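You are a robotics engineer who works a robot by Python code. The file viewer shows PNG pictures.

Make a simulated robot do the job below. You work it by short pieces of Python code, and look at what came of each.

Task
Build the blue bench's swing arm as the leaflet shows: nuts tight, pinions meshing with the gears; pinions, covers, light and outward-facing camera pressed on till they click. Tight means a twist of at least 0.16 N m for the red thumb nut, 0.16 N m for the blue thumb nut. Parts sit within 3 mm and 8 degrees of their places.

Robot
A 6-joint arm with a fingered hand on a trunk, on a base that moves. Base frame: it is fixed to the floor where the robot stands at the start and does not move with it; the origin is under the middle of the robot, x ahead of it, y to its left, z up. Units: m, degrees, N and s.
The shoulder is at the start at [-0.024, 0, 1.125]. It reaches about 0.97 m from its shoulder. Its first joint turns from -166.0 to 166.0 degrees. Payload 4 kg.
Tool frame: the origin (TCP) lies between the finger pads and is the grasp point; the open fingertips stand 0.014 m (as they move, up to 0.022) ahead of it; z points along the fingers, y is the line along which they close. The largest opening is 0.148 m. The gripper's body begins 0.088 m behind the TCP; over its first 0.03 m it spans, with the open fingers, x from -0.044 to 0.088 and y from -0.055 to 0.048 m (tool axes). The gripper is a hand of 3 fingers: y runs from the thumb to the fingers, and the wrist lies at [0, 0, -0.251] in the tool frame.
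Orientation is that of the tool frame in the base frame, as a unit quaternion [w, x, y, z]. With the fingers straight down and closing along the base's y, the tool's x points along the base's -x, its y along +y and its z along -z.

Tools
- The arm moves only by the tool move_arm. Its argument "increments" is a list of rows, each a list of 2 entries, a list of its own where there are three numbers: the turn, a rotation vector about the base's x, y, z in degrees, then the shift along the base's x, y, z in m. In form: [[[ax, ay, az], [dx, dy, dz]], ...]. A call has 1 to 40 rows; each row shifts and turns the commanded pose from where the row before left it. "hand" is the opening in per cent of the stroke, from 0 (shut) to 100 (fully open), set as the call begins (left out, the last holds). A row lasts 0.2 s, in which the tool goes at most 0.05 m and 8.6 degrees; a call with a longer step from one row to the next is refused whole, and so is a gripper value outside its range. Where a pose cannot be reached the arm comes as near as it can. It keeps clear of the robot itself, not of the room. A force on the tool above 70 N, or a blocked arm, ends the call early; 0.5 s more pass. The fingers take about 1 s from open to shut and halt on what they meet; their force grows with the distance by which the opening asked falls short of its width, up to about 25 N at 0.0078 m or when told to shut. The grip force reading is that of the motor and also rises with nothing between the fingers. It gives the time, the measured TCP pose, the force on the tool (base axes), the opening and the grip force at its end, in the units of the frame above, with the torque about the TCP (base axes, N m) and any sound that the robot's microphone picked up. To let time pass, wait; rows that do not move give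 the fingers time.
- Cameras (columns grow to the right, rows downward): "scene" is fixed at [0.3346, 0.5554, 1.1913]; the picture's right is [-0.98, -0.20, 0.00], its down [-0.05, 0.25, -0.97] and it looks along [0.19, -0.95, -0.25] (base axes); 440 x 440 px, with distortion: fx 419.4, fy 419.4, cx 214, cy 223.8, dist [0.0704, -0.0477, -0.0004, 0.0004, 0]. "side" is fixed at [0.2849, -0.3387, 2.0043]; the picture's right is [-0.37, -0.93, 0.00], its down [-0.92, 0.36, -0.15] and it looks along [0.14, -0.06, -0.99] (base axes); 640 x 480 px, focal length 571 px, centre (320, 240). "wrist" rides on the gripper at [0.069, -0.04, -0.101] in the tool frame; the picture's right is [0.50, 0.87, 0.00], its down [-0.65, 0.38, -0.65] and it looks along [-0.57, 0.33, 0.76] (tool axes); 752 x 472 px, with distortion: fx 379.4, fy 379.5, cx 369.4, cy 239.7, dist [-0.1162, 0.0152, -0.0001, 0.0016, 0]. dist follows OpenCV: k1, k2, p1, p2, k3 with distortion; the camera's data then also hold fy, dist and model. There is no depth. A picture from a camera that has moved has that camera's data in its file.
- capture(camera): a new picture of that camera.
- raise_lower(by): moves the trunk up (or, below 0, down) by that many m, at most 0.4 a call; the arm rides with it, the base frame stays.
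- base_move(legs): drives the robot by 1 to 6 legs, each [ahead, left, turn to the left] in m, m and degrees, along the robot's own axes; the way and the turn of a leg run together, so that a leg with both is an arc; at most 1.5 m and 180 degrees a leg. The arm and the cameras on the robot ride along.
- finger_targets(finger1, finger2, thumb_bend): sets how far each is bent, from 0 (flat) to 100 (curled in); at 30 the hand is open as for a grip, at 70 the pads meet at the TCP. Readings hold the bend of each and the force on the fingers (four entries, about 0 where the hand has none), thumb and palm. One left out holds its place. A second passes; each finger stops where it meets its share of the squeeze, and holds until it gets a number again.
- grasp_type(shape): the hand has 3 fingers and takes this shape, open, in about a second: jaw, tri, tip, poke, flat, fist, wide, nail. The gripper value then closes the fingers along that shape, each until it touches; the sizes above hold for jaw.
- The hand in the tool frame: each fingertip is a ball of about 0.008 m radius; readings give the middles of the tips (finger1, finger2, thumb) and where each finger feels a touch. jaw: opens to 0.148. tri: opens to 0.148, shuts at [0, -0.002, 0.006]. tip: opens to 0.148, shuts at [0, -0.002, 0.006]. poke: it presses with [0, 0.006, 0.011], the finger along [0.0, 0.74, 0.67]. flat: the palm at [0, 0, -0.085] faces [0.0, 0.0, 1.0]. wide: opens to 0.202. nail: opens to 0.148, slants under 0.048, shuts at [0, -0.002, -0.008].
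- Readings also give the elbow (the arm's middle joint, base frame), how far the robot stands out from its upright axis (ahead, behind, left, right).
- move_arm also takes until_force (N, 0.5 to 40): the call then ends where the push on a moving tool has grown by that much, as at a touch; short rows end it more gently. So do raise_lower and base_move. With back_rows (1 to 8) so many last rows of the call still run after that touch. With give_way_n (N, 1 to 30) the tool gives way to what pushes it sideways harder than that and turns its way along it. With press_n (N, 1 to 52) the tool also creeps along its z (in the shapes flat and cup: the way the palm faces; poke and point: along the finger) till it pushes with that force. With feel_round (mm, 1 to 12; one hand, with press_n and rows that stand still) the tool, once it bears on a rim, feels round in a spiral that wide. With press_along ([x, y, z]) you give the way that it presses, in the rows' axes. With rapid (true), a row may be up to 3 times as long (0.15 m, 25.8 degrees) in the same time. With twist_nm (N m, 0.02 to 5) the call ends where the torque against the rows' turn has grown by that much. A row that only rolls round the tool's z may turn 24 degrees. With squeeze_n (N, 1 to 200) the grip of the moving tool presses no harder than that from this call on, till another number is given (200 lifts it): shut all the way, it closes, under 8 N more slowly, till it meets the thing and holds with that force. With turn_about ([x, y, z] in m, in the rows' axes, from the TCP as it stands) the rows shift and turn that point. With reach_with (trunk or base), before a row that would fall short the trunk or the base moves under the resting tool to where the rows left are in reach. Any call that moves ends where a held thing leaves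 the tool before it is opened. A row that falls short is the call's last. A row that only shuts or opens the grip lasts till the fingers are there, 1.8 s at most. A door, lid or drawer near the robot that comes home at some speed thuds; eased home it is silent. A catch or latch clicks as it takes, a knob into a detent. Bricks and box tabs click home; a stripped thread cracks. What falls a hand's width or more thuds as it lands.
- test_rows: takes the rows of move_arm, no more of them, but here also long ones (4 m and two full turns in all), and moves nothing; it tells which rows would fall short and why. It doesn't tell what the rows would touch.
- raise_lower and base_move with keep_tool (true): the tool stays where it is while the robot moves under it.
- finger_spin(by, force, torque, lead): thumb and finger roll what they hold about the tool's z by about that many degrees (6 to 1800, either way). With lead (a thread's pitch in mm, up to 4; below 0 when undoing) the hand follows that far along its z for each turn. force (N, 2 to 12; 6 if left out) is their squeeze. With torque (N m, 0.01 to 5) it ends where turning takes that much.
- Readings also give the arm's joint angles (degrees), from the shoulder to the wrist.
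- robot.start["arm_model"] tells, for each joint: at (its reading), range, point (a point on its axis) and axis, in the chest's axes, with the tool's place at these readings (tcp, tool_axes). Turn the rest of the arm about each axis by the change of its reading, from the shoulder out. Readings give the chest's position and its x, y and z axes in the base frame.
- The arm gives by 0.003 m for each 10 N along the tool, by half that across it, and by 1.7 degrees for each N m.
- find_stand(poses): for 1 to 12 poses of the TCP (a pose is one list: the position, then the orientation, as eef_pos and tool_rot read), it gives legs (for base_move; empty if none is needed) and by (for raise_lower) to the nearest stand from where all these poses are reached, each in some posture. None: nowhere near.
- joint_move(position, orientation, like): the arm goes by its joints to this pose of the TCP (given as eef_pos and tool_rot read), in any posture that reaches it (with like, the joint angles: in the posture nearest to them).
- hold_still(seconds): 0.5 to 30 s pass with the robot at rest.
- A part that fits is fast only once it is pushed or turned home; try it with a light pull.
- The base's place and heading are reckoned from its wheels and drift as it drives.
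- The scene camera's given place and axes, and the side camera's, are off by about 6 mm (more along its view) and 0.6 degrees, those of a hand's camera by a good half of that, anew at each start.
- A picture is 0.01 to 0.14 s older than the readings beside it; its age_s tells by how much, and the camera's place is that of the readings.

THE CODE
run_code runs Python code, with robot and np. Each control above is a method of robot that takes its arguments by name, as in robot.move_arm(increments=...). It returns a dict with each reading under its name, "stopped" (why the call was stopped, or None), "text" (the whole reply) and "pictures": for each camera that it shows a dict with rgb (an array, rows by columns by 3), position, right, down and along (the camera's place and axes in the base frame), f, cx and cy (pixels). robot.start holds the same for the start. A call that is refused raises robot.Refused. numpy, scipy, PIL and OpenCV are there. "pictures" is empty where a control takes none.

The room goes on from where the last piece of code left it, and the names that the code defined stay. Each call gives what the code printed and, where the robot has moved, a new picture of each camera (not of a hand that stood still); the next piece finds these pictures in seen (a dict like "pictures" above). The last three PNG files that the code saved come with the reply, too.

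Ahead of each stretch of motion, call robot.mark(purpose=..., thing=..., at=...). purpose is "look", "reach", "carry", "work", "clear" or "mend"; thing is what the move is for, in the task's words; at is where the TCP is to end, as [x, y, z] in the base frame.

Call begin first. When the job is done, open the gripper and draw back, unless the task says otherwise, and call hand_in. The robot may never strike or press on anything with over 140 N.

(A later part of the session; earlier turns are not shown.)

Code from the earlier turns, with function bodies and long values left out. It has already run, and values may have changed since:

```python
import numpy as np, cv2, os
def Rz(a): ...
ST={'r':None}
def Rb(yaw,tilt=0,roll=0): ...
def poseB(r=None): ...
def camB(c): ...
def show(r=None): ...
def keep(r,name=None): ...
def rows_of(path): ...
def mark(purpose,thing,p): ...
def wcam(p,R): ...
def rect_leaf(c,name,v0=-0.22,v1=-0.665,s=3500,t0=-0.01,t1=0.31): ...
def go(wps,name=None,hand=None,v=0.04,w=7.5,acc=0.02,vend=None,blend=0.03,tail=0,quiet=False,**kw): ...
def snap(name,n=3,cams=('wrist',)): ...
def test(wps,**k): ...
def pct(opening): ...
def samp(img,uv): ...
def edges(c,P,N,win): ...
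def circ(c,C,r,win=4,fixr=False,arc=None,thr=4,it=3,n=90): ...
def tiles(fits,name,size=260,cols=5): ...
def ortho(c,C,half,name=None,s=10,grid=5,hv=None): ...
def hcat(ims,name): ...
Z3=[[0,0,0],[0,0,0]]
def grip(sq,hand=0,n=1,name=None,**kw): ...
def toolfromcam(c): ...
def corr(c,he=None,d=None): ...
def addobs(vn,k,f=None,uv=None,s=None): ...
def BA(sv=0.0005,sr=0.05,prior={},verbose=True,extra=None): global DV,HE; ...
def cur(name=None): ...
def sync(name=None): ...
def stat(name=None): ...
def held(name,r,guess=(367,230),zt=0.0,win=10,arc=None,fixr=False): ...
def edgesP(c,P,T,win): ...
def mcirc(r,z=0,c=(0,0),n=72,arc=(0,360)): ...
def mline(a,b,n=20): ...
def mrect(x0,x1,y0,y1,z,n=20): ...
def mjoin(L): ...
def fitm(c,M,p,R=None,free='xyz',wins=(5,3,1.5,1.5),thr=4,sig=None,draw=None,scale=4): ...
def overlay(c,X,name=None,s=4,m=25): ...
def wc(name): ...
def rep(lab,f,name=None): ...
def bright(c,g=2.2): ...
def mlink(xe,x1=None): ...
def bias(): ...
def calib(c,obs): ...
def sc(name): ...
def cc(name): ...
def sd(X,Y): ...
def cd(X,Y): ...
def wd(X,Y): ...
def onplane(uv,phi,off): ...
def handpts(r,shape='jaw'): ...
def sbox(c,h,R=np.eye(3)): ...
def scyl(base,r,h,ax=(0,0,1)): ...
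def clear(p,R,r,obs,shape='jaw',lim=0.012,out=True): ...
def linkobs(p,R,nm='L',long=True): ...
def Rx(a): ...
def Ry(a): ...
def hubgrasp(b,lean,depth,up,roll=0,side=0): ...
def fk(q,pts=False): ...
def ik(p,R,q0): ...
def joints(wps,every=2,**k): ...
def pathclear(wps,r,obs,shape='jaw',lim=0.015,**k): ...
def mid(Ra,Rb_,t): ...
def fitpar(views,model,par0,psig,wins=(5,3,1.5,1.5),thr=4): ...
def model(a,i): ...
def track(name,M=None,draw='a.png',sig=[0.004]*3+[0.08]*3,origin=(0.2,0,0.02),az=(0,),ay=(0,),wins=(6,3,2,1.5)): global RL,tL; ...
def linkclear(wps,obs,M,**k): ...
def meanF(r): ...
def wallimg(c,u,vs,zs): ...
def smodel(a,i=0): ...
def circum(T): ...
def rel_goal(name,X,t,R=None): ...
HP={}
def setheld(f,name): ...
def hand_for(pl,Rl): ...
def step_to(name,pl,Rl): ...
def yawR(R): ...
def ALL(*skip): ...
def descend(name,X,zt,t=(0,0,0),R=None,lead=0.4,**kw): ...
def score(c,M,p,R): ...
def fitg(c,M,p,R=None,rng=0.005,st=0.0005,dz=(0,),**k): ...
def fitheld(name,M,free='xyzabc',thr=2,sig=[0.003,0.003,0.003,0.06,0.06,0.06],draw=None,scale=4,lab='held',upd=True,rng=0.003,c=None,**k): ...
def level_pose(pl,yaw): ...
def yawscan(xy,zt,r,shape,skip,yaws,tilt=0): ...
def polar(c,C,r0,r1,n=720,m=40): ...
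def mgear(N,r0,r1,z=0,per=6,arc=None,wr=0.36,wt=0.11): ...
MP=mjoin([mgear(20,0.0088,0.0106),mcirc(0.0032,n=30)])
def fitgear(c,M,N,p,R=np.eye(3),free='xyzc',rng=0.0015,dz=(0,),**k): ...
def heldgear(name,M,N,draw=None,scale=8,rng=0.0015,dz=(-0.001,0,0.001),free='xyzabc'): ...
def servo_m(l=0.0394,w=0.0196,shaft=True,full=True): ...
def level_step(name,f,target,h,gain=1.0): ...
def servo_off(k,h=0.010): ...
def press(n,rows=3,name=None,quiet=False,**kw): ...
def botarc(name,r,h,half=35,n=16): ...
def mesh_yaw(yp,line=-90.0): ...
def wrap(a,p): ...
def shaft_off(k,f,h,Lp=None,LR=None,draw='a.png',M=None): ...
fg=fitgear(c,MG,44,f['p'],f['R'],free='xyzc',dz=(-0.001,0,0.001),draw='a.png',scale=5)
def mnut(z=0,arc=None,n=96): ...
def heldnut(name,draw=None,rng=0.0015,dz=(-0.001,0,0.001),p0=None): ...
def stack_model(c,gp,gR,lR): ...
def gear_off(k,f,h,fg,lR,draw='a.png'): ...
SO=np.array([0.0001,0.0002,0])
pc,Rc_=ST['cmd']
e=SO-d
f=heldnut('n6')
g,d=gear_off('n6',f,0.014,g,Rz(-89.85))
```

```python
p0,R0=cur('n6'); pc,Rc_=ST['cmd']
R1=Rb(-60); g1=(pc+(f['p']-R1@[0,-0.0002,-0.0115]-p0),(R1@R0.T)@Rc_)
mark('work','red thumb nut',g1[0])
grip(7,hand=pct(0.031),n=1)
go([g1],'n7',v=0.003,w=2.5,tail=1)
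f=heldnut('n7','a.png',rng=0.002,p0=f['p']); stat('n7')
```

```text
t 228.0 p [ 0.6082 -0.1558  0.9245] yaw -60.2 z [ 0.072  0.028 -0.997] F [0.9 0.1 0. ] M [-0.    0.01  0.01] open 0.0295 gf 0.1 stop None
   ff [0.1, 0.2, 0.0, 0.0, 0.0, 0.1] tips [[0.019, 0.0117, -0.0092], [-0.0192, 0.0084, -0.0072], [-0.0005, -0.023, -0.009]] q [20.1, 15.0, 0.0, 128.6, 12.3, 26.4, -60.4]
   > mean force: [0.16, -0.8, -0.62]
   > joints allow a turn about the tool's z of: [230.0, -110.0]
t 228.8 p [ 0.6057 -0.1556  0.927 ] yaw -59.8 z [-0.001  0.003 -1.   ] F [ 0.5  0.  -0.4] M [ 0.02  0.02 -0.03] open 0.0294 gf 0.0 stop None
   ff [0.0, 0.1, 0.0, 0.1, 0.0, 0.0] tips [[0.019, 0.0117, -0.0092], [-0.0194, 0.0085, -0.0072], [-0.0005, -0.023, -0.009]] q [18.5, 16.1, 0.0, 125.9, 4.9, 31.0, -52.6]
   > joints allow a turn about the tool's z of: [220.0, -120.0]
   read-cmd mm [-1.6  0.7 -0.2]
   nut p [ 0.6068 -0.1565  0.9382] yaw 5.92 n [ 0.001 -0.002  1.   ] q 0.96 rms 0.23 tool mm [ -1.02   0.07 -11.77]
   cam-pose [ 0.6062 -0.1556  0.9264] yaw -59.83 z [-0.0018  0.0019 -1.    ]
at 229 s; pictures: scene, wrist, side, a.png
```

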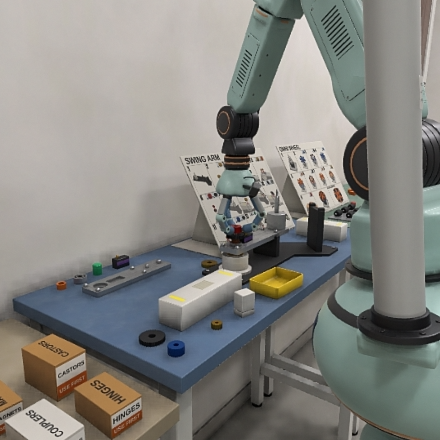

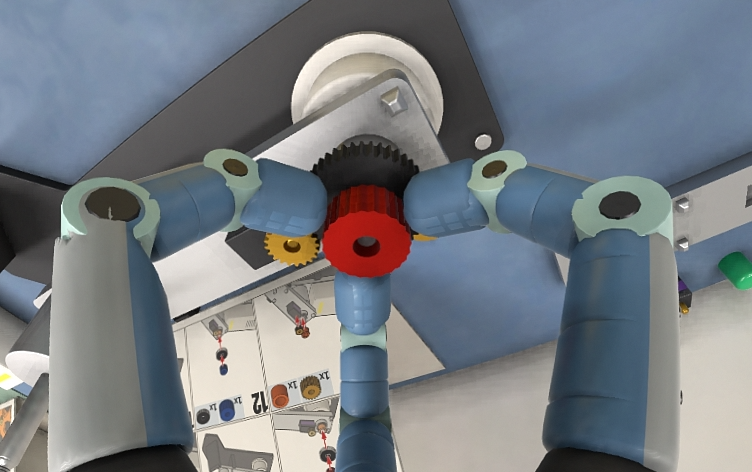

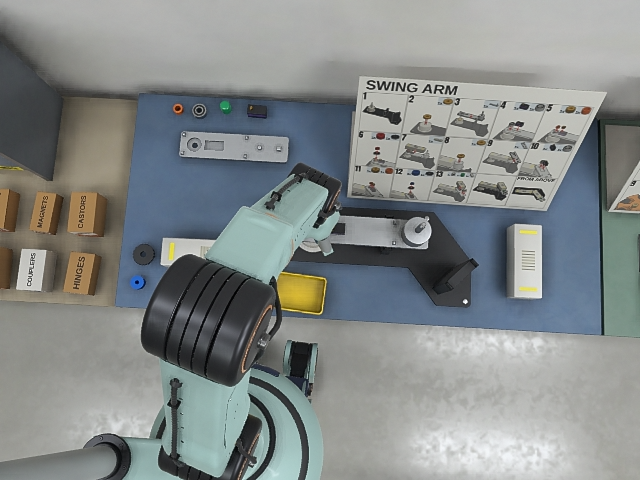

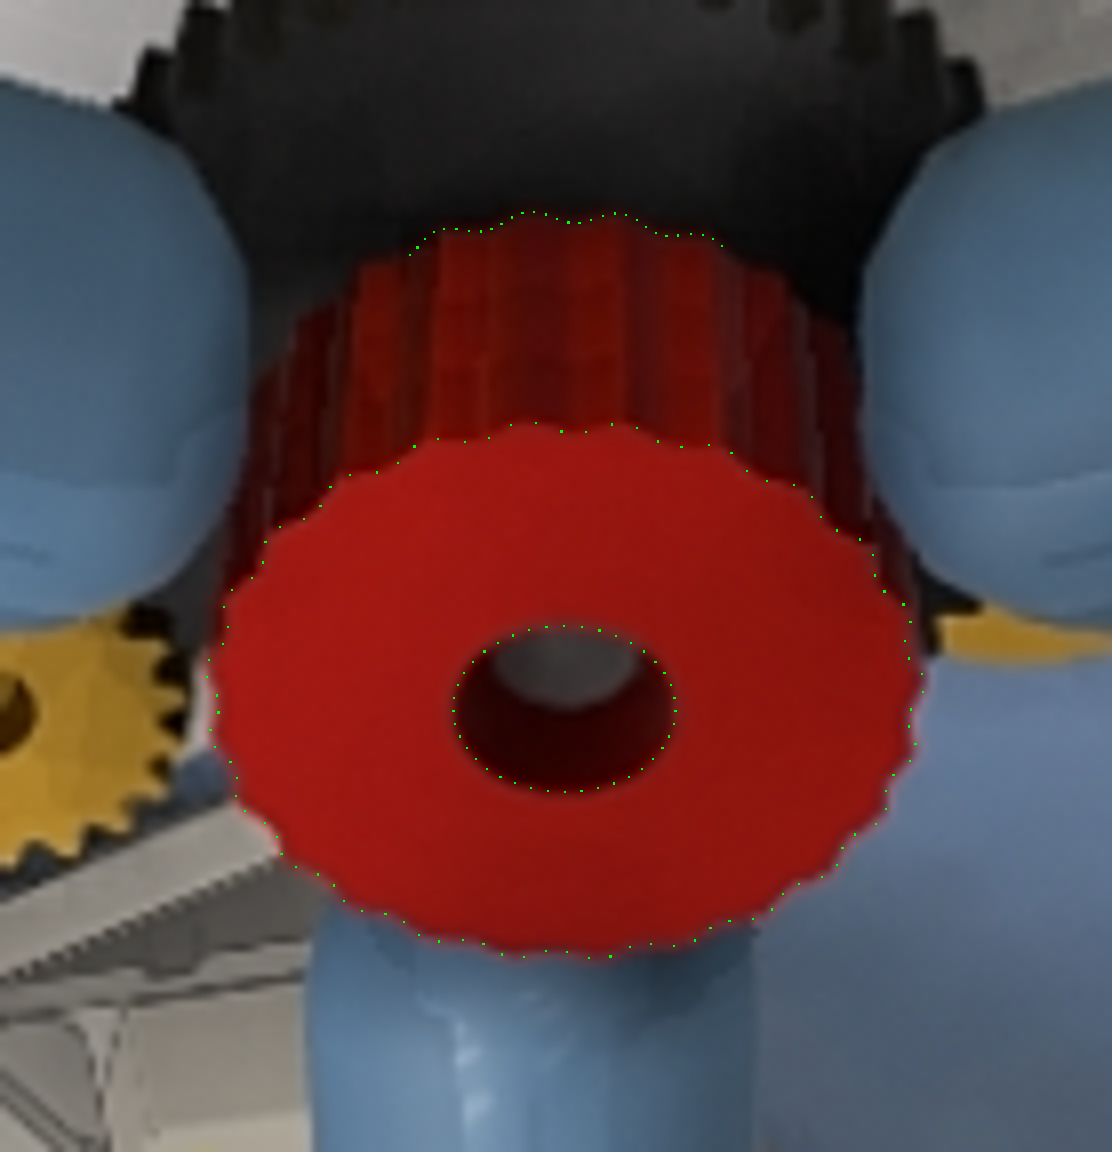

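```python
p0,R0=cur('n7'); pc,Rc_=ST['cmd']; e=R0@(HP['t']*[1,1,0])
go([(pc+e,None)],v=0.003,hand=0,squeeze_n=6,tail=1)
r=robot.finger_spin(by=720,force=6,torque=0.1,lead=1.25); keep(r); show(r)
snap('n8'); stat('n8')
f=heldnut('n8','a.png',rng=0.002,dz=(-0.003,-0.002,-0.001,0),p0=f['p'])
```

```text
t 229.7 p [ 0.607  -0.1575  0.9262] yaw -59.8 z [ 0.001  0.004 -1.   ] F [-0.1  0.9 -0.1] M [-0.    0.01  0.02] open 0.0246 gf 6.0 stop None
   ff [4.6, 3.9, 0.0, 0.0, 2.9, 0.1] tips [[0.0171, 0.01, -0.0085], [-0.0171, 0.0085, -0.0089], [-0.0007, -0.0197, -0.0096]] q [18.5, 16.2, 0.0, 125.8, 4.9, 30.9, -52.8]
   > touch: [[0.0124, 0.0056, -0.0095], [-0.0111, 0.0074, -0.0092], [0.0005, -0.0131, -0.0088]]
   > joints allow a turn about the tool's z of: [220.0, -120.0]
   read-cmd mm [-0.8 -0.3 -1. ]
t 270.1 p [ 0.6071 -0.1564  0.9235] yaw 120.1 z [ 0.006  0.006 -1.   ] F [ 0.2 -0.4 -0.1] M [-0.01 -0.    0.01] open 0.0329 gf 0.0 stop None
   ff [0.0, 0.0, 0.1, 0.0, 0.0, 0.0] tips [[0.0208, 0.0117, -0.008], [-0.0212, 0.0121, -0.009], [-0.0002, -0.0251, -0.0083]] q [18.6, 16.6, 0.0, 126.1, 5.4, 30.1, 126.9]
   > mean force: [-0.16, 0.26, -0.08]
   > fingers rolled: 720.0
   > strokes: 5
   cam-pose [ 0.6059 -0.1559  0.9217] yaw 120.09 z [ 0.0051  0.0038 -1.    ]
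   nut p [ 0.6055 -0.1555  0.9349] yaw -4.91 n [-0.    -0.002  1.   ] q 0.94 rms 0.22 tool mm [ -0.59   0.08 -13.18]
at 270 s; pictures: scene, wrist, side, a.png
```

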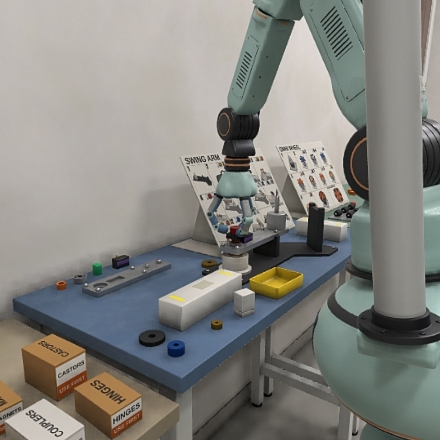

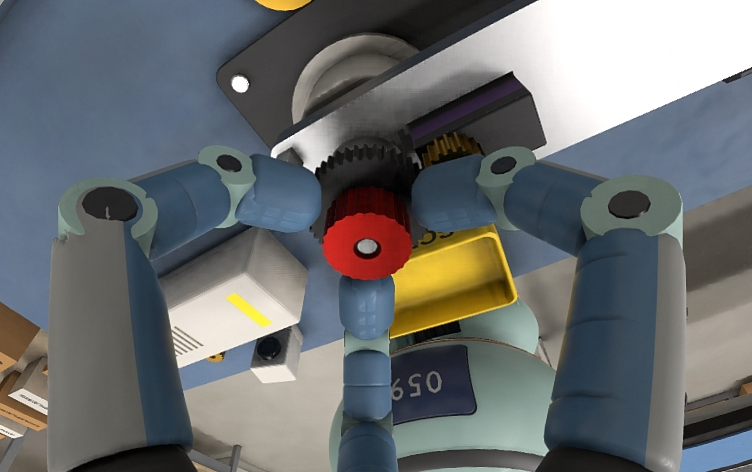

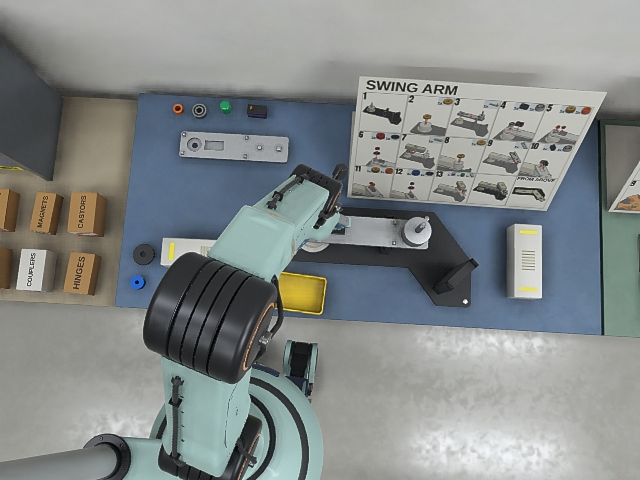

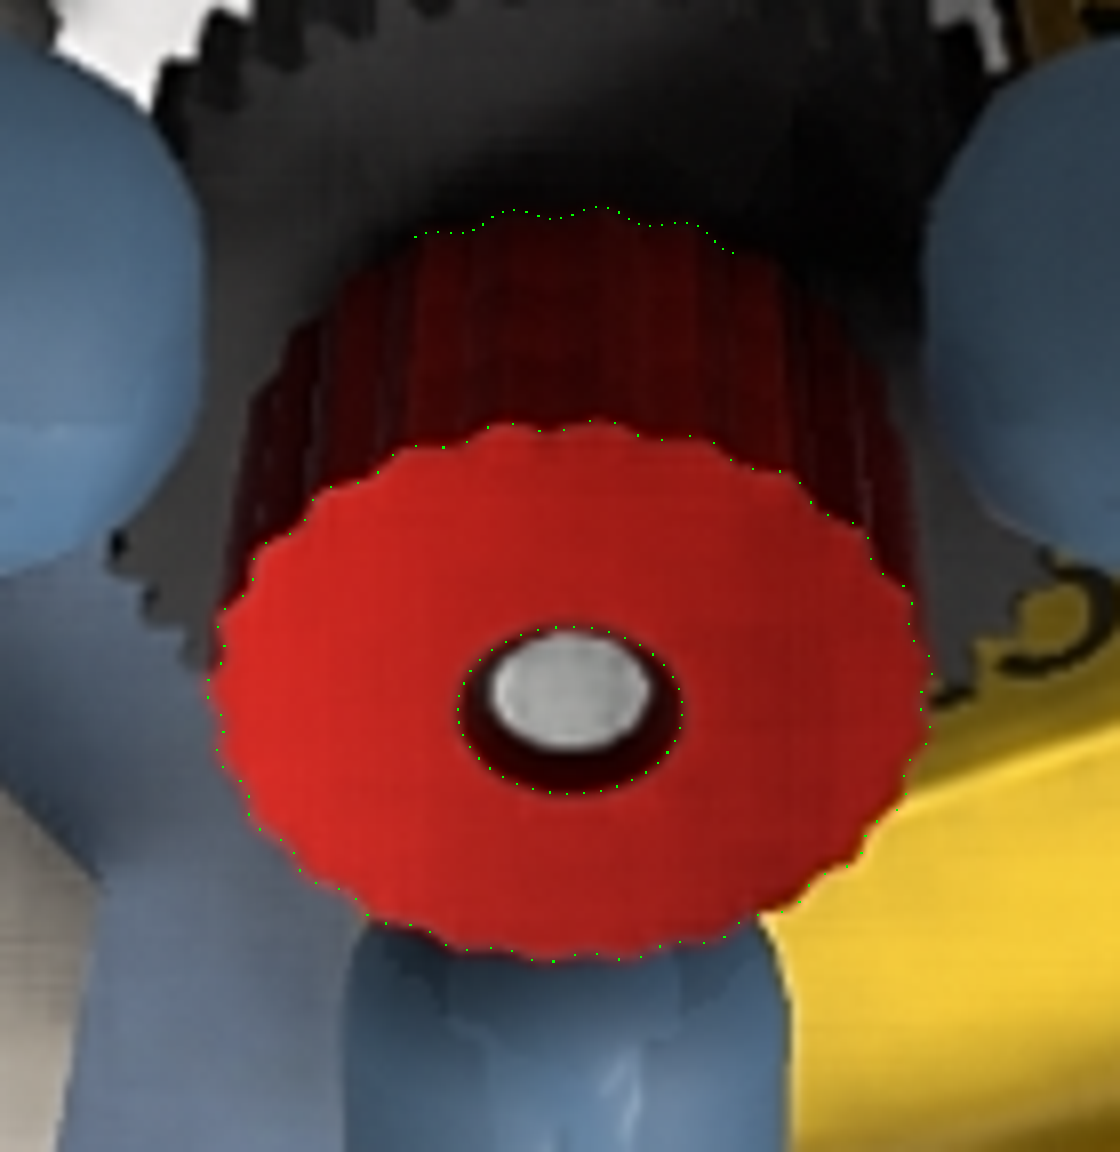

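```python
def shaft_in_nut(name,f):
    c=wc(name); hs=np.arange(-5,3.1,0.1); s=[score(c,mcirc(0.0031,h/1000,n=40),f['p'],np.eye(3)) for h in hs]; return hs[int(np.argmax(s))]
print('shaft top rel. nut top',shaft_in_nut('n8',f))
def roll_rows(deg,dz=0,step=24,acc=12,end=None):
    "deg>0: clockwise seen from above"
    T=abs(deg); ve=end or acc
    for n in range(1,60):
        st=np.minimum(step,np.minimum(acc*(np.arange(n)+1),ve+acc*np.arange(n)[::-1]))
        if st.sum()>=T: break
    st=st/st.sum()*T*0.9999
    return [[[0,0,float(-np.sign(deg)*s)],[0,0,float(dz*s/T)]] for s in st]
def roll(deg,dz=0,step=24,acc=12,end=None,pre=0,name=None,tail=0,**kw):
    r=robot.move_arm(increments=[Z3]*pre+roll_rows(deg,dz,step,acc,end)+[Z3]*tail,**kw); keep(r); show(r)
    if r['stopped']: ST['cmd']=poseB(r)
    else: ST['cmd']=(ST['cmd'][0]+[0,0,dz],Rz(-deg)@ST['cmd'][1])
    if name: snap(name)
    return r
ST['cmd']=((cur('n8')[0]+poseB()[0])/2,Rb(120.1))
print(robot.test_rows(increments=roll_rows(-280,0.0006)+roll_rows(310,-0.0011))['text'])
```

```text
shaft top rel. nut top -1.1000000000000139
every row is in reach
fingertips at the last pose, as now bent (base frame): [[0.465, -0.412, 0.929], [0.483, -0.373, 0.93], [0.508, -0.408, 0.93]]
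at 270 s; pictures: scene, wrist, side
```

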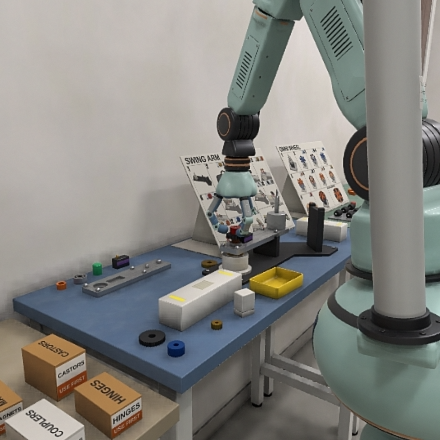

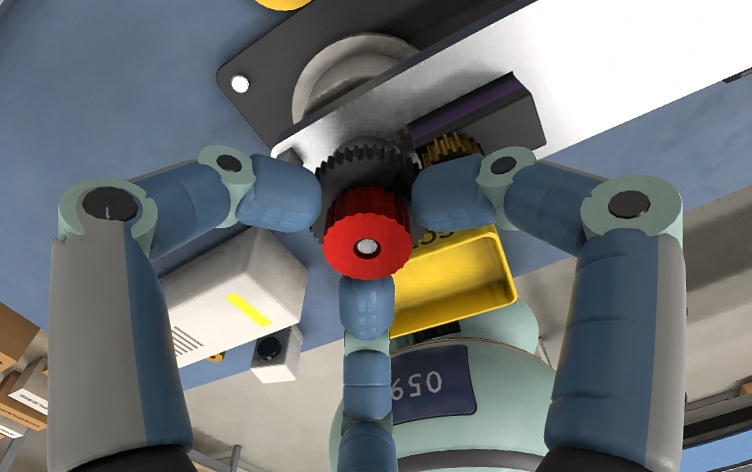

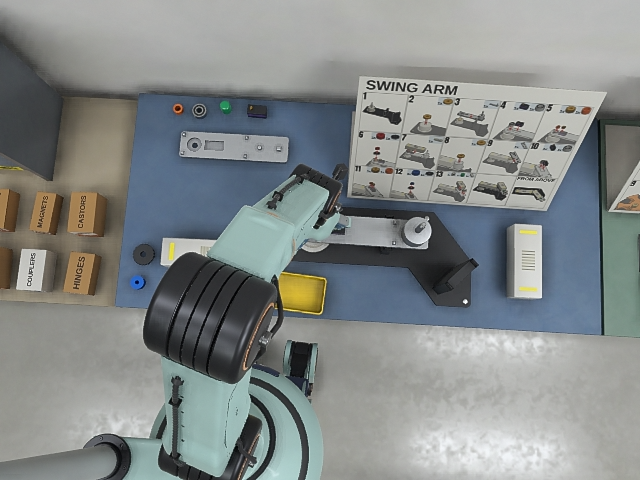

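```python
print('before spin',shaft_in_nut('n7',dict(p=np.array([0.6068,-0.1565,0.9382]))))
roll(-280,0.0008,name='n9')
f=heldnut('n9',rng=0.002,p0=f['p']); print(shaft_in_nut('n9',f))
grip(6,hand=0,n=1)
r=roll(310,-0.0011,twist_nm=0.07,name='n10')
f=heldnut('n10','a.png',rng=0.002,dz=(-0.002,-0.001,0),p0=f['p']); print(shaft_in_nut('n10',f))
```

```text
before spin -3.2000000000000064
t 273.3 p [ 0.6074 -0.1548  0.9227] yaw 40.1 z [ 0.004 -0.002 -1.   ] F [ 0.2 -0.4 -0.4] M [-0.   -0.01  0.02] open 0.0329 gf 0.1 stop None
   ff [0.0, 0.0, 0.1, 0.0, 0.0, 0.0] tips [[0.0208, 0.0117, -0.008], [-0.0212, 0.0121, -0.009], [-0.0002, -0.0251, -0.0083]] q [18.3, 16.3, 0.0, 126.1, 4.7, 30.2, -152.1]
   > joints allow a turn about the tool's z of: [320.0, -20.0]
   nut p [ 0.6075 -0.1555  0.9362] yaw -4.87 n [ 0.002 -0.003  1.   ] q 0.93 rms 0.21 tool mm [  0.1   -0.39 -11.65]
-1.2000000000000135
t 274.2 p [ 0.6069 -0.1547  0.9226] yaw 40.1 z [ 0.004 -0.002 -1.   ] F [-0.9  0.3  0.5] M [0.01 0.03 0.01] open 0.0242 gf 3.9 stop None
   ff [3.1, 2.5, 0.0, 0.0, 2.4, 0.0] tips [[0.0172, 0.0093, -0.008], [-0.0165, 0.0102, -0.0093], [-0.0003, -0.0196, -0.0081]] q [18.3, 16.3, 0.0, 126.2, 4.7, 30.1, -152.2]
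   > mean force: [-0.08, -0.13, 0.02]
   > touch: [[0.0124, 0.0059, -0.008], [-0.0125, 0.006, -0.0085], [0.0013, -0.0149, -0.0075]]
   > joints allow a turn about the tool's z of: [320.0, -20.0]
t 277.4 p [ 0.6067 -0.1559  0.9226] yaw 89.9 z [ 0.009  0.006 -1.   ] F [-1.3  2.4  0.5] M [-0.01 -0.05  0.01] open 0.0239 gf 6.5 stop None
   ff [3.5, 5.2, 0.1, 0.0, 2.9, 0.1] tips [[0.016, 0.01, -0.0088], [-0.0174, 0.01, -0.0083], [0.0002, -0.0184, -0.0092]] q [18.7, 16.5, 0.0, 126.2, 5.9, 29.9, 156.6]
   > touch: [[0.0108, 0.006, -0.0091], [-0.0123, 0.0074, -0.0079], [0.001, -0.0128, -0.009]]
   > joints allow a turn about the tool's z of: [10.0, -330.0]
   nut p [ 0.6056 -0.1541  0.9342] yaw 2.71 n [ 0.001 -0.006  1.   ] q 0.90 rms 0.24 tool mm [ -0.54   0.07 -11.55]
-0.10000000000001741
at 277 s; pictures: scene, wrist, side, a.png
```

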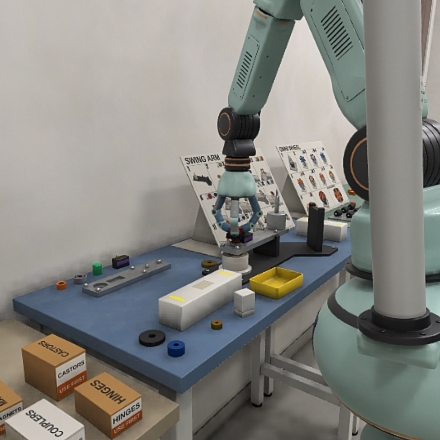

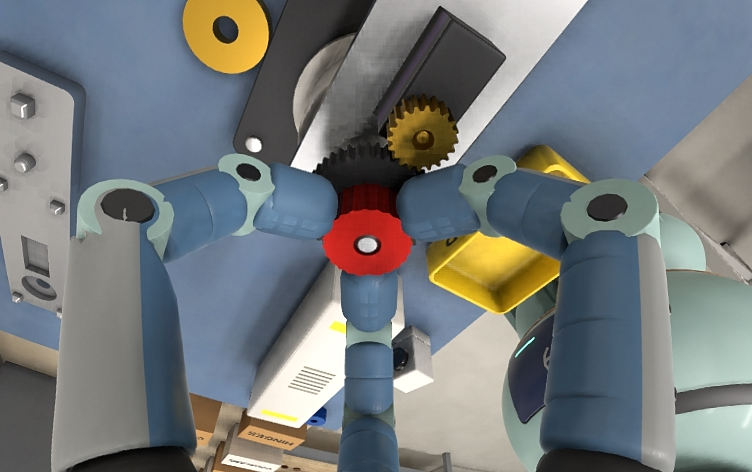

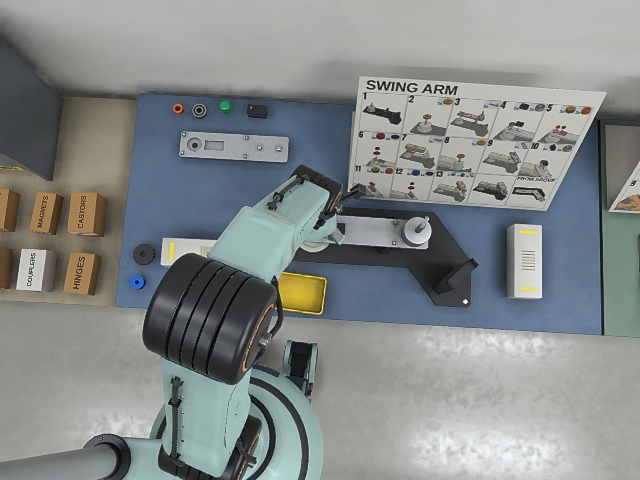

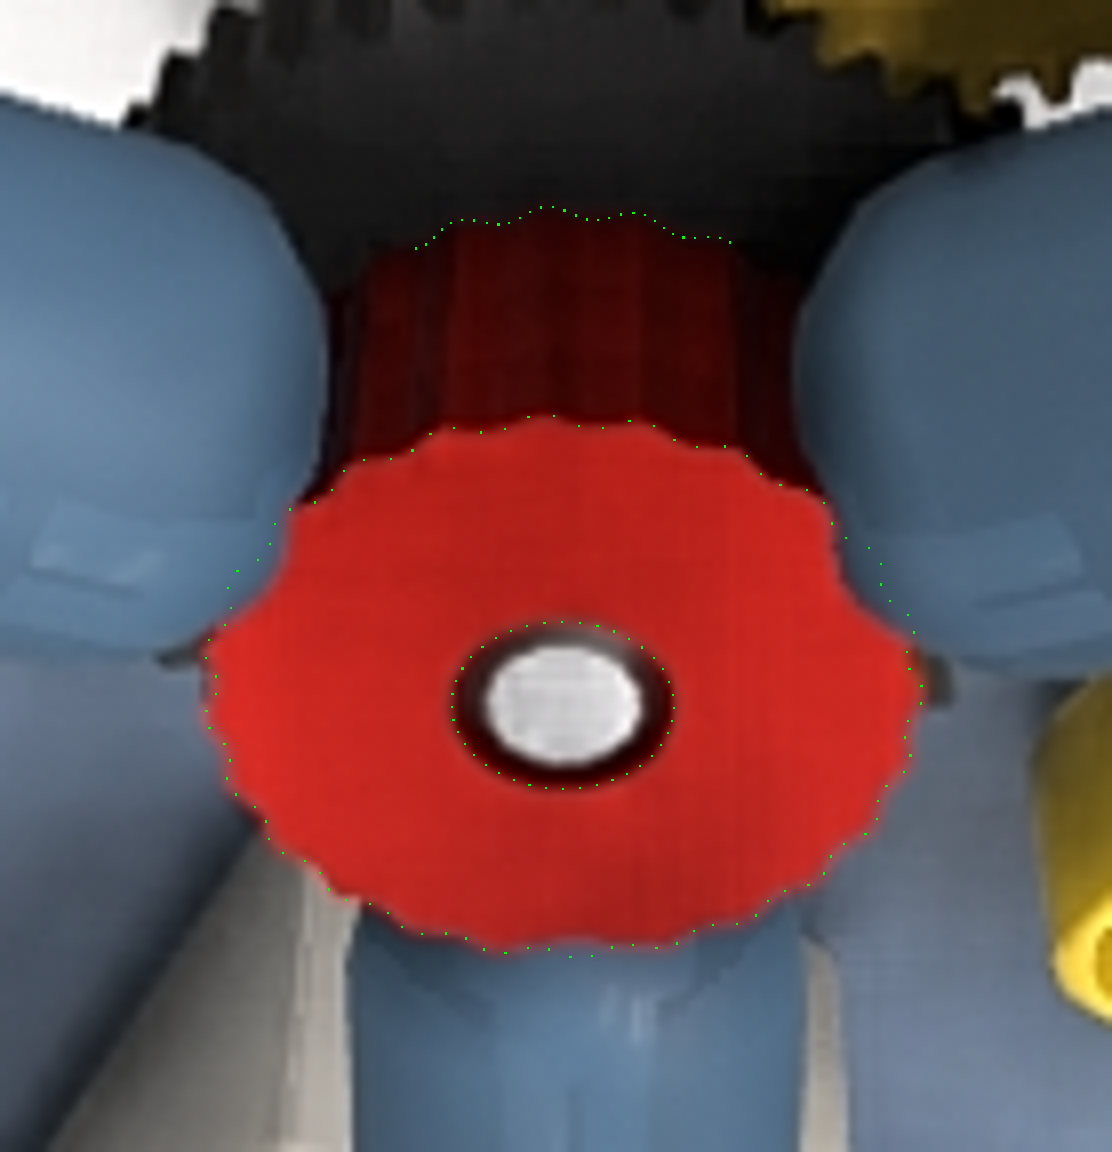

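```python
roll(-310,0.0003,pre=1,hand=pct(0.033),name='n11')
f=heldnut('n11',rng=0.002,p0=f['p']); print(shaft_in_nut('n11',f))
grip(6,hand=0,n=1)
r=roll(310,-0.0011,twist_nm=0.07,name='n12')
f=heldnut('n12','a.png',rng=0.002,dz=(-0.002,-0.001,0),p0=f['p']); print(shaft_in_nut('n12',f))
c=wc('n12'); fp=fitgear(c,MP,20,f['p']+[-0.0005,-0.0316,-0.013],Rz(-26.13),free='xyzc',rng=0.002,dz=(-0.001,0,0.001)); rep('pinion',fp); print((fp['p']-f['p'])*1000)
```

```text
t 281.4 p [ 0.6081 -0.1558  0.9223] yaw 40.3 z [ 0.002 -0.003 -1.   ] F [-0.   1.5 -0.6] M [-0.02  0.    0.02] open 0.0328 gf 0.1 stop None
   ff [0.0, 0.0, 0.0, 0.1, 0.1, 0.0] tips [[0.0208, 0.0127, -0.0076], [-0.0212, 0.0128, -0.0082], [0.0003, -0.0243, -0.0097]] q [18.3, 16.6, 0.0, 125.9, 4.3, 30.2, -152.0]
   > joints allow a turn about the tool's z of: [320.0, -20.0]
   nut p [ 0.6077 -0.1547  0.934 ] yaw 2.80 n [-0.    -0.005  1.   ] q 0.96 rms 0.22 tool mm [  0.11   0.85 -11.51]
-0.10000000000001741
t 282.3 p [ 0.6078 -0.1554  0.922 ] yaw 40.0 z [ 0.003 -0.008 -1.   ] F [-0.5  1.2 -0.1] M [ 0.04 -0.01 -0.01] open 0.024 gf 5.9 stop None
   ff [3.7, 3.7, 0.0, 0.0, 2.0, 0.1] tips [[0.0179, 0.0104, -0.0087], [-0.0169, 0.0092, -0.008], [-0.0006, -0.0198, -0.0091]] q [18.2, 16.6, 0.0, 125.9, 4.3, 30.1, -151.7]
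   > mean force: [0.05, 0.62, 0.03]
   > touch: [[0.0122, 0.0069, -0.0091], [-0.0111, 0.0069, -0.008], [0.0019, -0.0128, -0.0082]]
   > joints allow a turn about the tool's z of: [320.0, -20.0]
t 285.7 p [ 0.6066 -0.1566  0.9223] yaw 89.8 z [ 0.008  0.002 -1.   ] F [-1.5  2.4 -0.8] M [-0.03 -0.03  0.04] open 0.0239 gf 6.1 stop None
   ff [3.3, 4.6, 0.0, 0.1, 2.6, 0.1] tips [[0.0179, 0.0104, -0.0087], [-0.0169, 0.0092, -0.008], [-0.0006, -0.0198, -0.0091]] q [18.5, 16.7, 0.0, 126.2, 5.2, 29.7, 157.4]
   > touch: [[0.011, 0.0072, -0.0087], [-0.0109, 0.0068, -0.0081], [0.0018, -0.0141, -0.0093]]
   > joints allow a turn about the tool's z of: [10.0, -330.0]
   nut p [ 0.6077 -0.1553  0.9332] yaw -5.69 n [ 0.001 -0.004  1.   ] q 0.85 rms 0.26 tool mm [ -0.25   0.27 -12.32]
0.899999999999979
   pinion p [ 0.608  -0.1882  0.9203] yaw -26.17 n [0. 0. 1.] q 0.87 rms 0.28
[  0.2513 -32.8779 -12.8921]
at 286 s; pictures: scene, wrist, side, a.png
```

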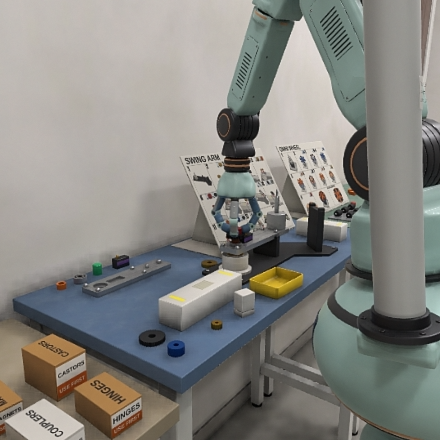

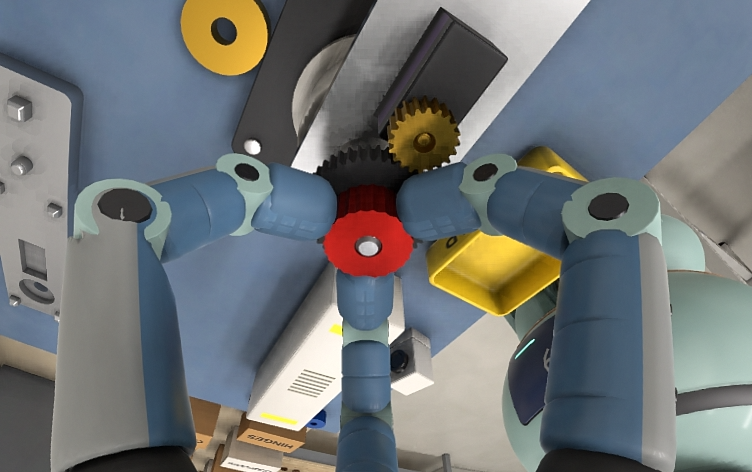

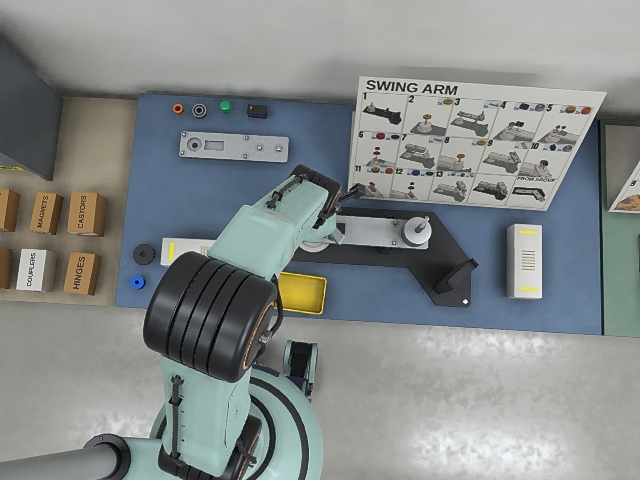

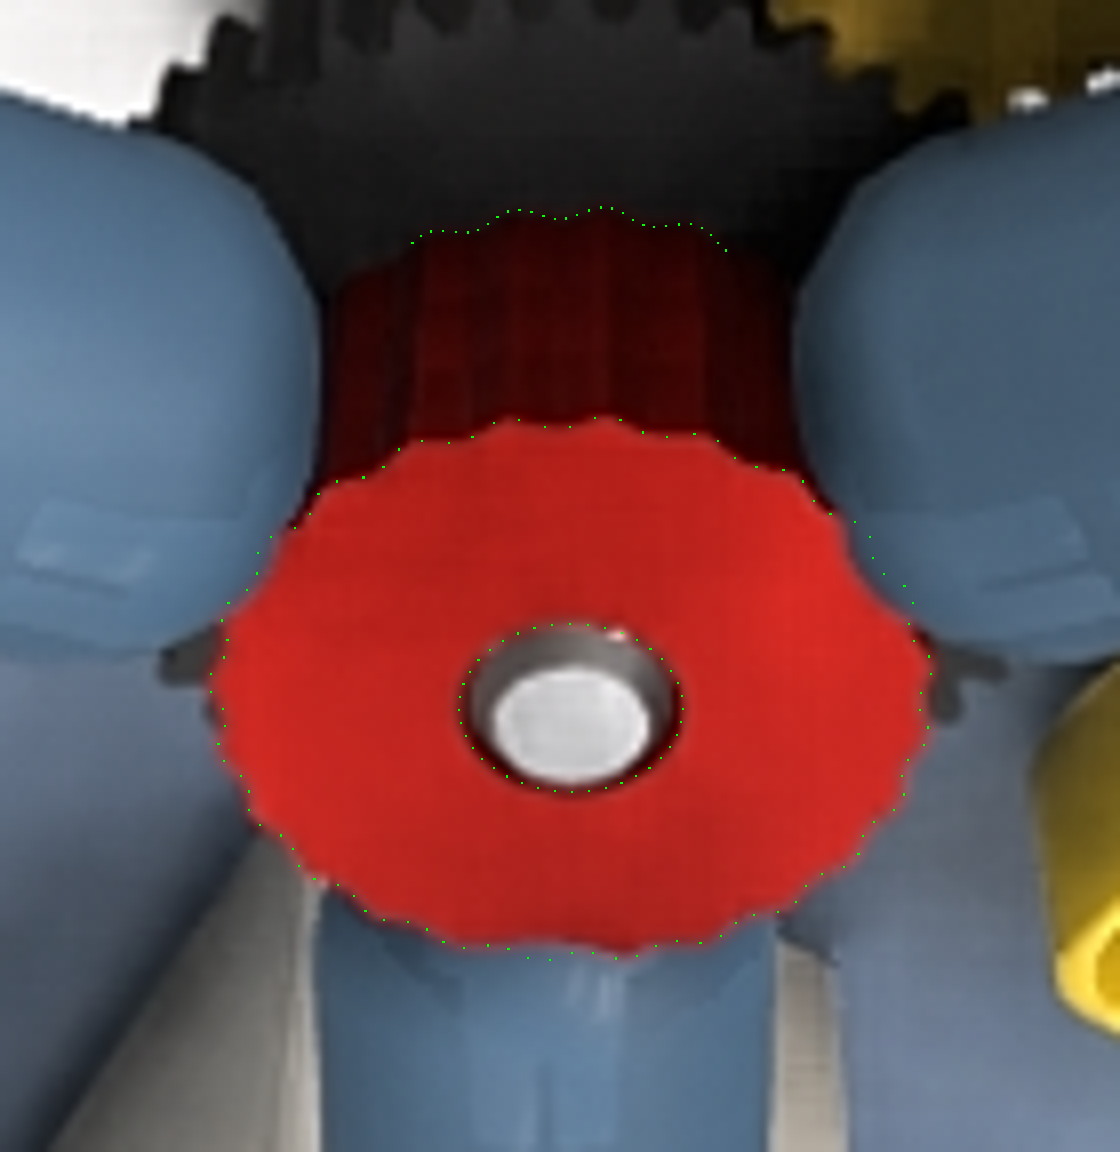

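```python
r=robot.move_arm(increments=[Z3,[[0,0,0],[0,0,0.0018]]]+roll_rows(-310,0),hand=pct(0.033)); keep(r); show(r); ST['cmd']=(ST['cmd'][0]+[0,0,0.0018],Rz(310)@ST['cmd'][1]); snap('n13')
f=heldnut('n13',rng=0.002,p0=f['p']); print(shaft_in_nut('n13',f))
grip(6,hand=0,n=1)
r=roll(310,-0.0008,step=20,twist_nm=0.07,name='n14')
f=heldnut('n14','a.png',rng=0.002,dz=(-0.002,-0.001,0),p0=f['p']); print(shaft_in_nut('n14',f))
```

```text
t 290.0 p [ 0.6086 -0.1562  0.9233] yaw 40.2 z [ 0.006 -0.001 -1.   ] F [-0.6 -0.7 -0.3] M [ 0.01 -0.   -0.01] open 0.0324 gf 0.0 stop None
   ff [0.0, 0.1, 0.0, 0.0, 0.0, 0.0] tips [[0.0206, 0.0128, -0.0082], [-0.0218, 0.0124, -0.0079], [-0.0002, -0.024, -0.0079]] q [18.2, 16.4, 0.0, 126.1, 4.5, 30.0, -152.2]
   > joints allow a turn about the tool's z of: [320.0, -20.0]
   nut p [ 0.6071 -0.155   0.9335] yaw -5.81 n [ 0.001 -0.003  1.   ] q 0.93 rms 0.27 tool mm [ 0.41  0.24 -9.9 ]
0.899999999999979
t 290.9 p [ 0.6085 -0.1561  0.9231] yaw 40.1 z [ 0.005 -0.004 -1.   ] F [ 0.3  1.3 -0.2] M [-0.   -0.01  0.01] open 0.0239 gf 3.6 stop None
   ff [3.1, 2.7, 0.1, 0.0, 1.9, 0.0] tips [[0.0176, 0.0097, -0.0081], [-0.0156, 0.0093, -0.0081], [0.0, -0.0197, -0.0097]] q [18.2, 16.4, 0.0, 126.1, 4.5, 30.0, -151.9]
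   > mean force: [0.07, 0.2, 0.46]
   > touch: [[0.012, 0.0066, -0.0078], [-0.01, 0.0067, -0.0081], [0.0012, -0.0136, -0.0083]]
   > joints allow a turn about the tool's z of: [320.0, -20.0]
t 294.1 p [ 0.6058 -0.1555  0.9228] yaw -172.2 z [-0.004  0.005 -1.   ] F [-1.7 -2.3  0.6] M [ 0.01 -0.    0.03] open 0.0233 gf 6.2 stop stopped in row 12: the torque grew by the amount asked; the commanded pose is now the measured one
   ff [2.8, 6.0, 0.0, 0.1, 4.1, 0.1] tips [[0.0157, 0.0101, -0.0082], [-0.0168, 0.0082, -0.0079], [0.0, -0.0197, -0.0097]] q [18.7, 16.7, 0.0, 125.7, 5.4, 30.8, 59.0]
   > touch: [[0.0097, 0.0068, -0.0088], [-0.0124, 0.0058, -0.0083], [0.0009, -0.0138, -0.0089]]
   > joints allow a turn about the tool's z of: [110.0, -230.0]
   > stopped in row 12: the torque grew by the amount asked; the commanded pose is now the measured one
   nut p [ 0.6067 -0.1558  0.9327] yaw 6.70 n [0.002 0.003 1.   ] q 0.82 rms 0.28 tool mm [ -0.17  -0.83 -10.08]
1.2999999999999776
at 294 s; pictures: scene, wrist, side, a.png
```

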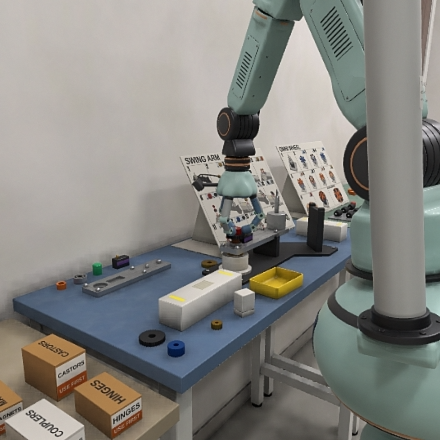

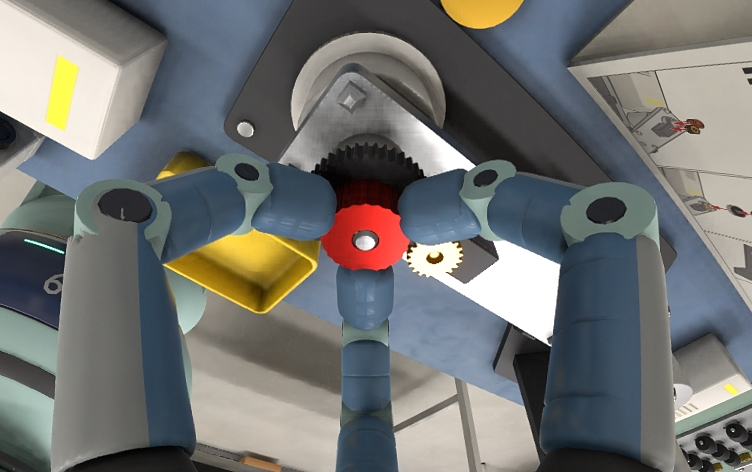

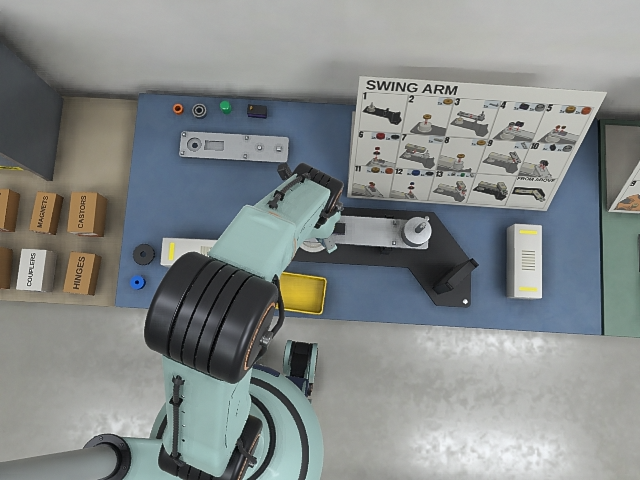

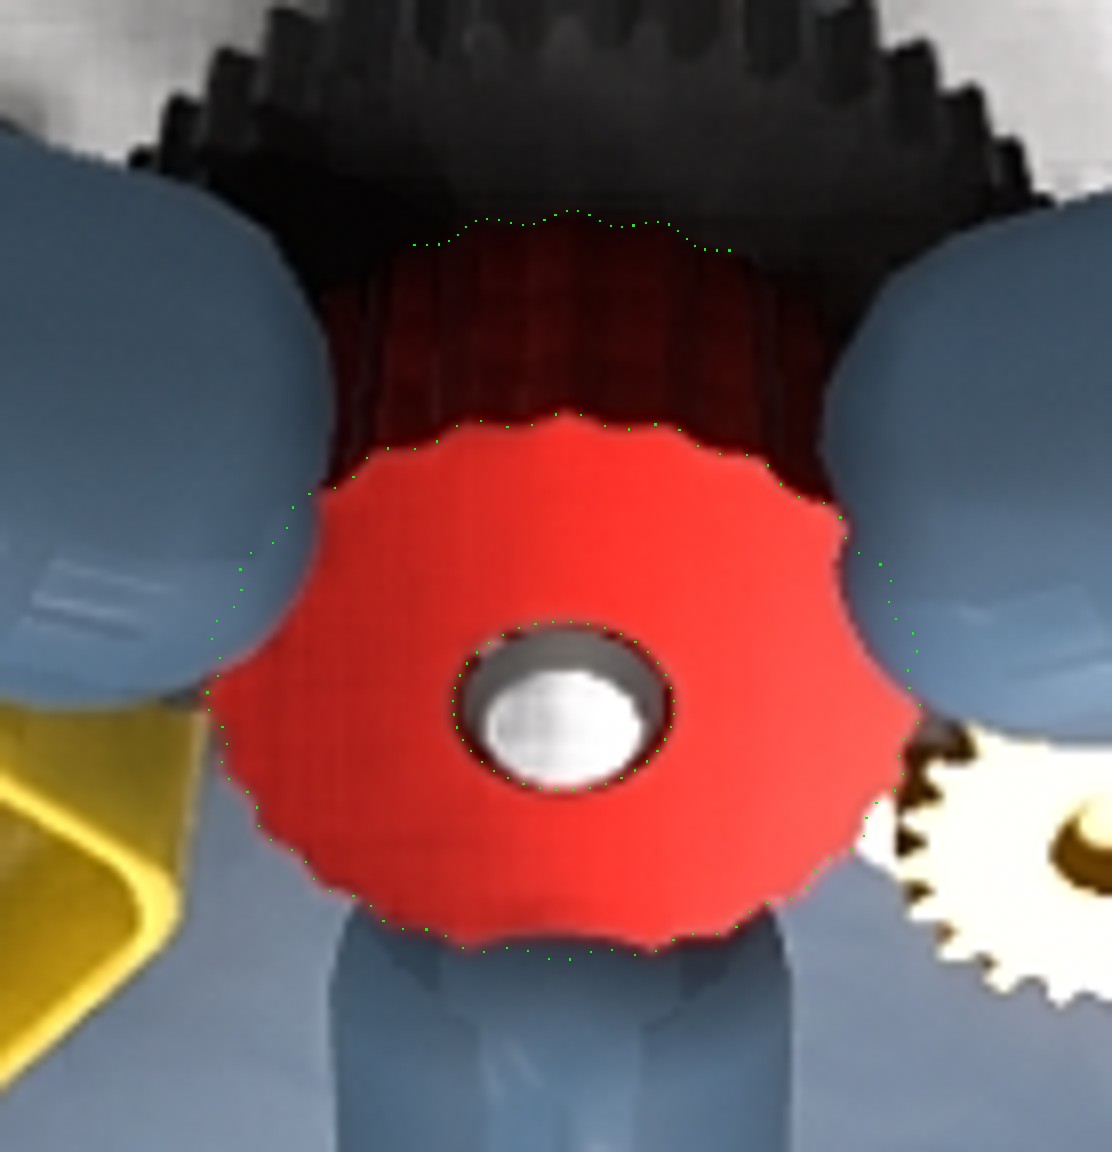

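```python
y0=yawR(f['R'])
grip(13,hand=0,n=1)
r=roll(36,0,step=3,acc=3,twist_nm=0.2,name='n15')
f=heldnut('n15','a.png',rng=0.002,p0=f['p']); print('nut turned (mod 15)',wrap(yawR(f['R'])-y0,15),shaft_in_nut('n15',f))
```

```text
t 294.7 p [ 0.6059 -0.1556  0.9228] yaw -172.2 z [-0.004  0.007 -1.   ] F [-1.3 -3.1  0.1] M [ 0.02 -0.05  0.05] open 0.0226 gf 12.8 stop None
   ff [9.8, 10.5, 0.1, 0.1, 9.9, 0.1] tips [[0.0157, 0.0101, -0.0082], [-0.0165, 0.0091, -0.008], [-0.0006, -0.0192, -0.0091]] q [18.7, 16.7, 0.0, 125.7, 5.5, 30.8, 59.0]
   > mean force: [-2.45, -2.04, 0.3]
   > touch: [[0.0125, 0.0064, -0.0048], [-0.0125, 0.0057, -0.0081], [0.0022, -0.014, -0.0068]]
   > joints allow a turn about the tool's z of: [110.0, -230.0]
t 298.3 p [ 0.6044 -0.1555  0.9237] yaw 165.9 z [ 0.001  0.006 -1.   ] F [ 0.1 -0.6  0.1] M [-0.04 -0.01  0.19] open 0.0225 gf 13.4 stop stopped in row 8: the torque grew by the amount asked; the commanded pose is now the measured one
   ff [10.3, 10.0, 0.0, 0.0, 11.9, 0.1] tips [[0.0176, 0.0096, -0.0088], [-0.015, 0.0075, -0.009], [-0.0006, -0.0192, -0.0091]] q [18.7, 16.4, 0.0, 126.2, 5.6, 30.3, 80.9]
   > touch: [[0.0123, 0.0071, -0.007], [-0.0094, 0.0077, -0.0048], [0.0015, -0.0139, -0.0059]]
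   > joints allow a turn about the tool's z of: [90.0, -250.0]
   > stopped in row 8: the torque grew by the amount asked; the commanded pose is now the measured one
   nut p [ 0.6055 -0.1556  0.9322] yaw -0.94 n [0.006 0.002 1.   ] q 0.81 rms 0.28 tool mm [ 1.19 -0.41 -9.88]
nut turned (mod 15) 7.355119076731205 1.199999999999978
at 298 s; pictures: scene, wrist, side, a.png
```

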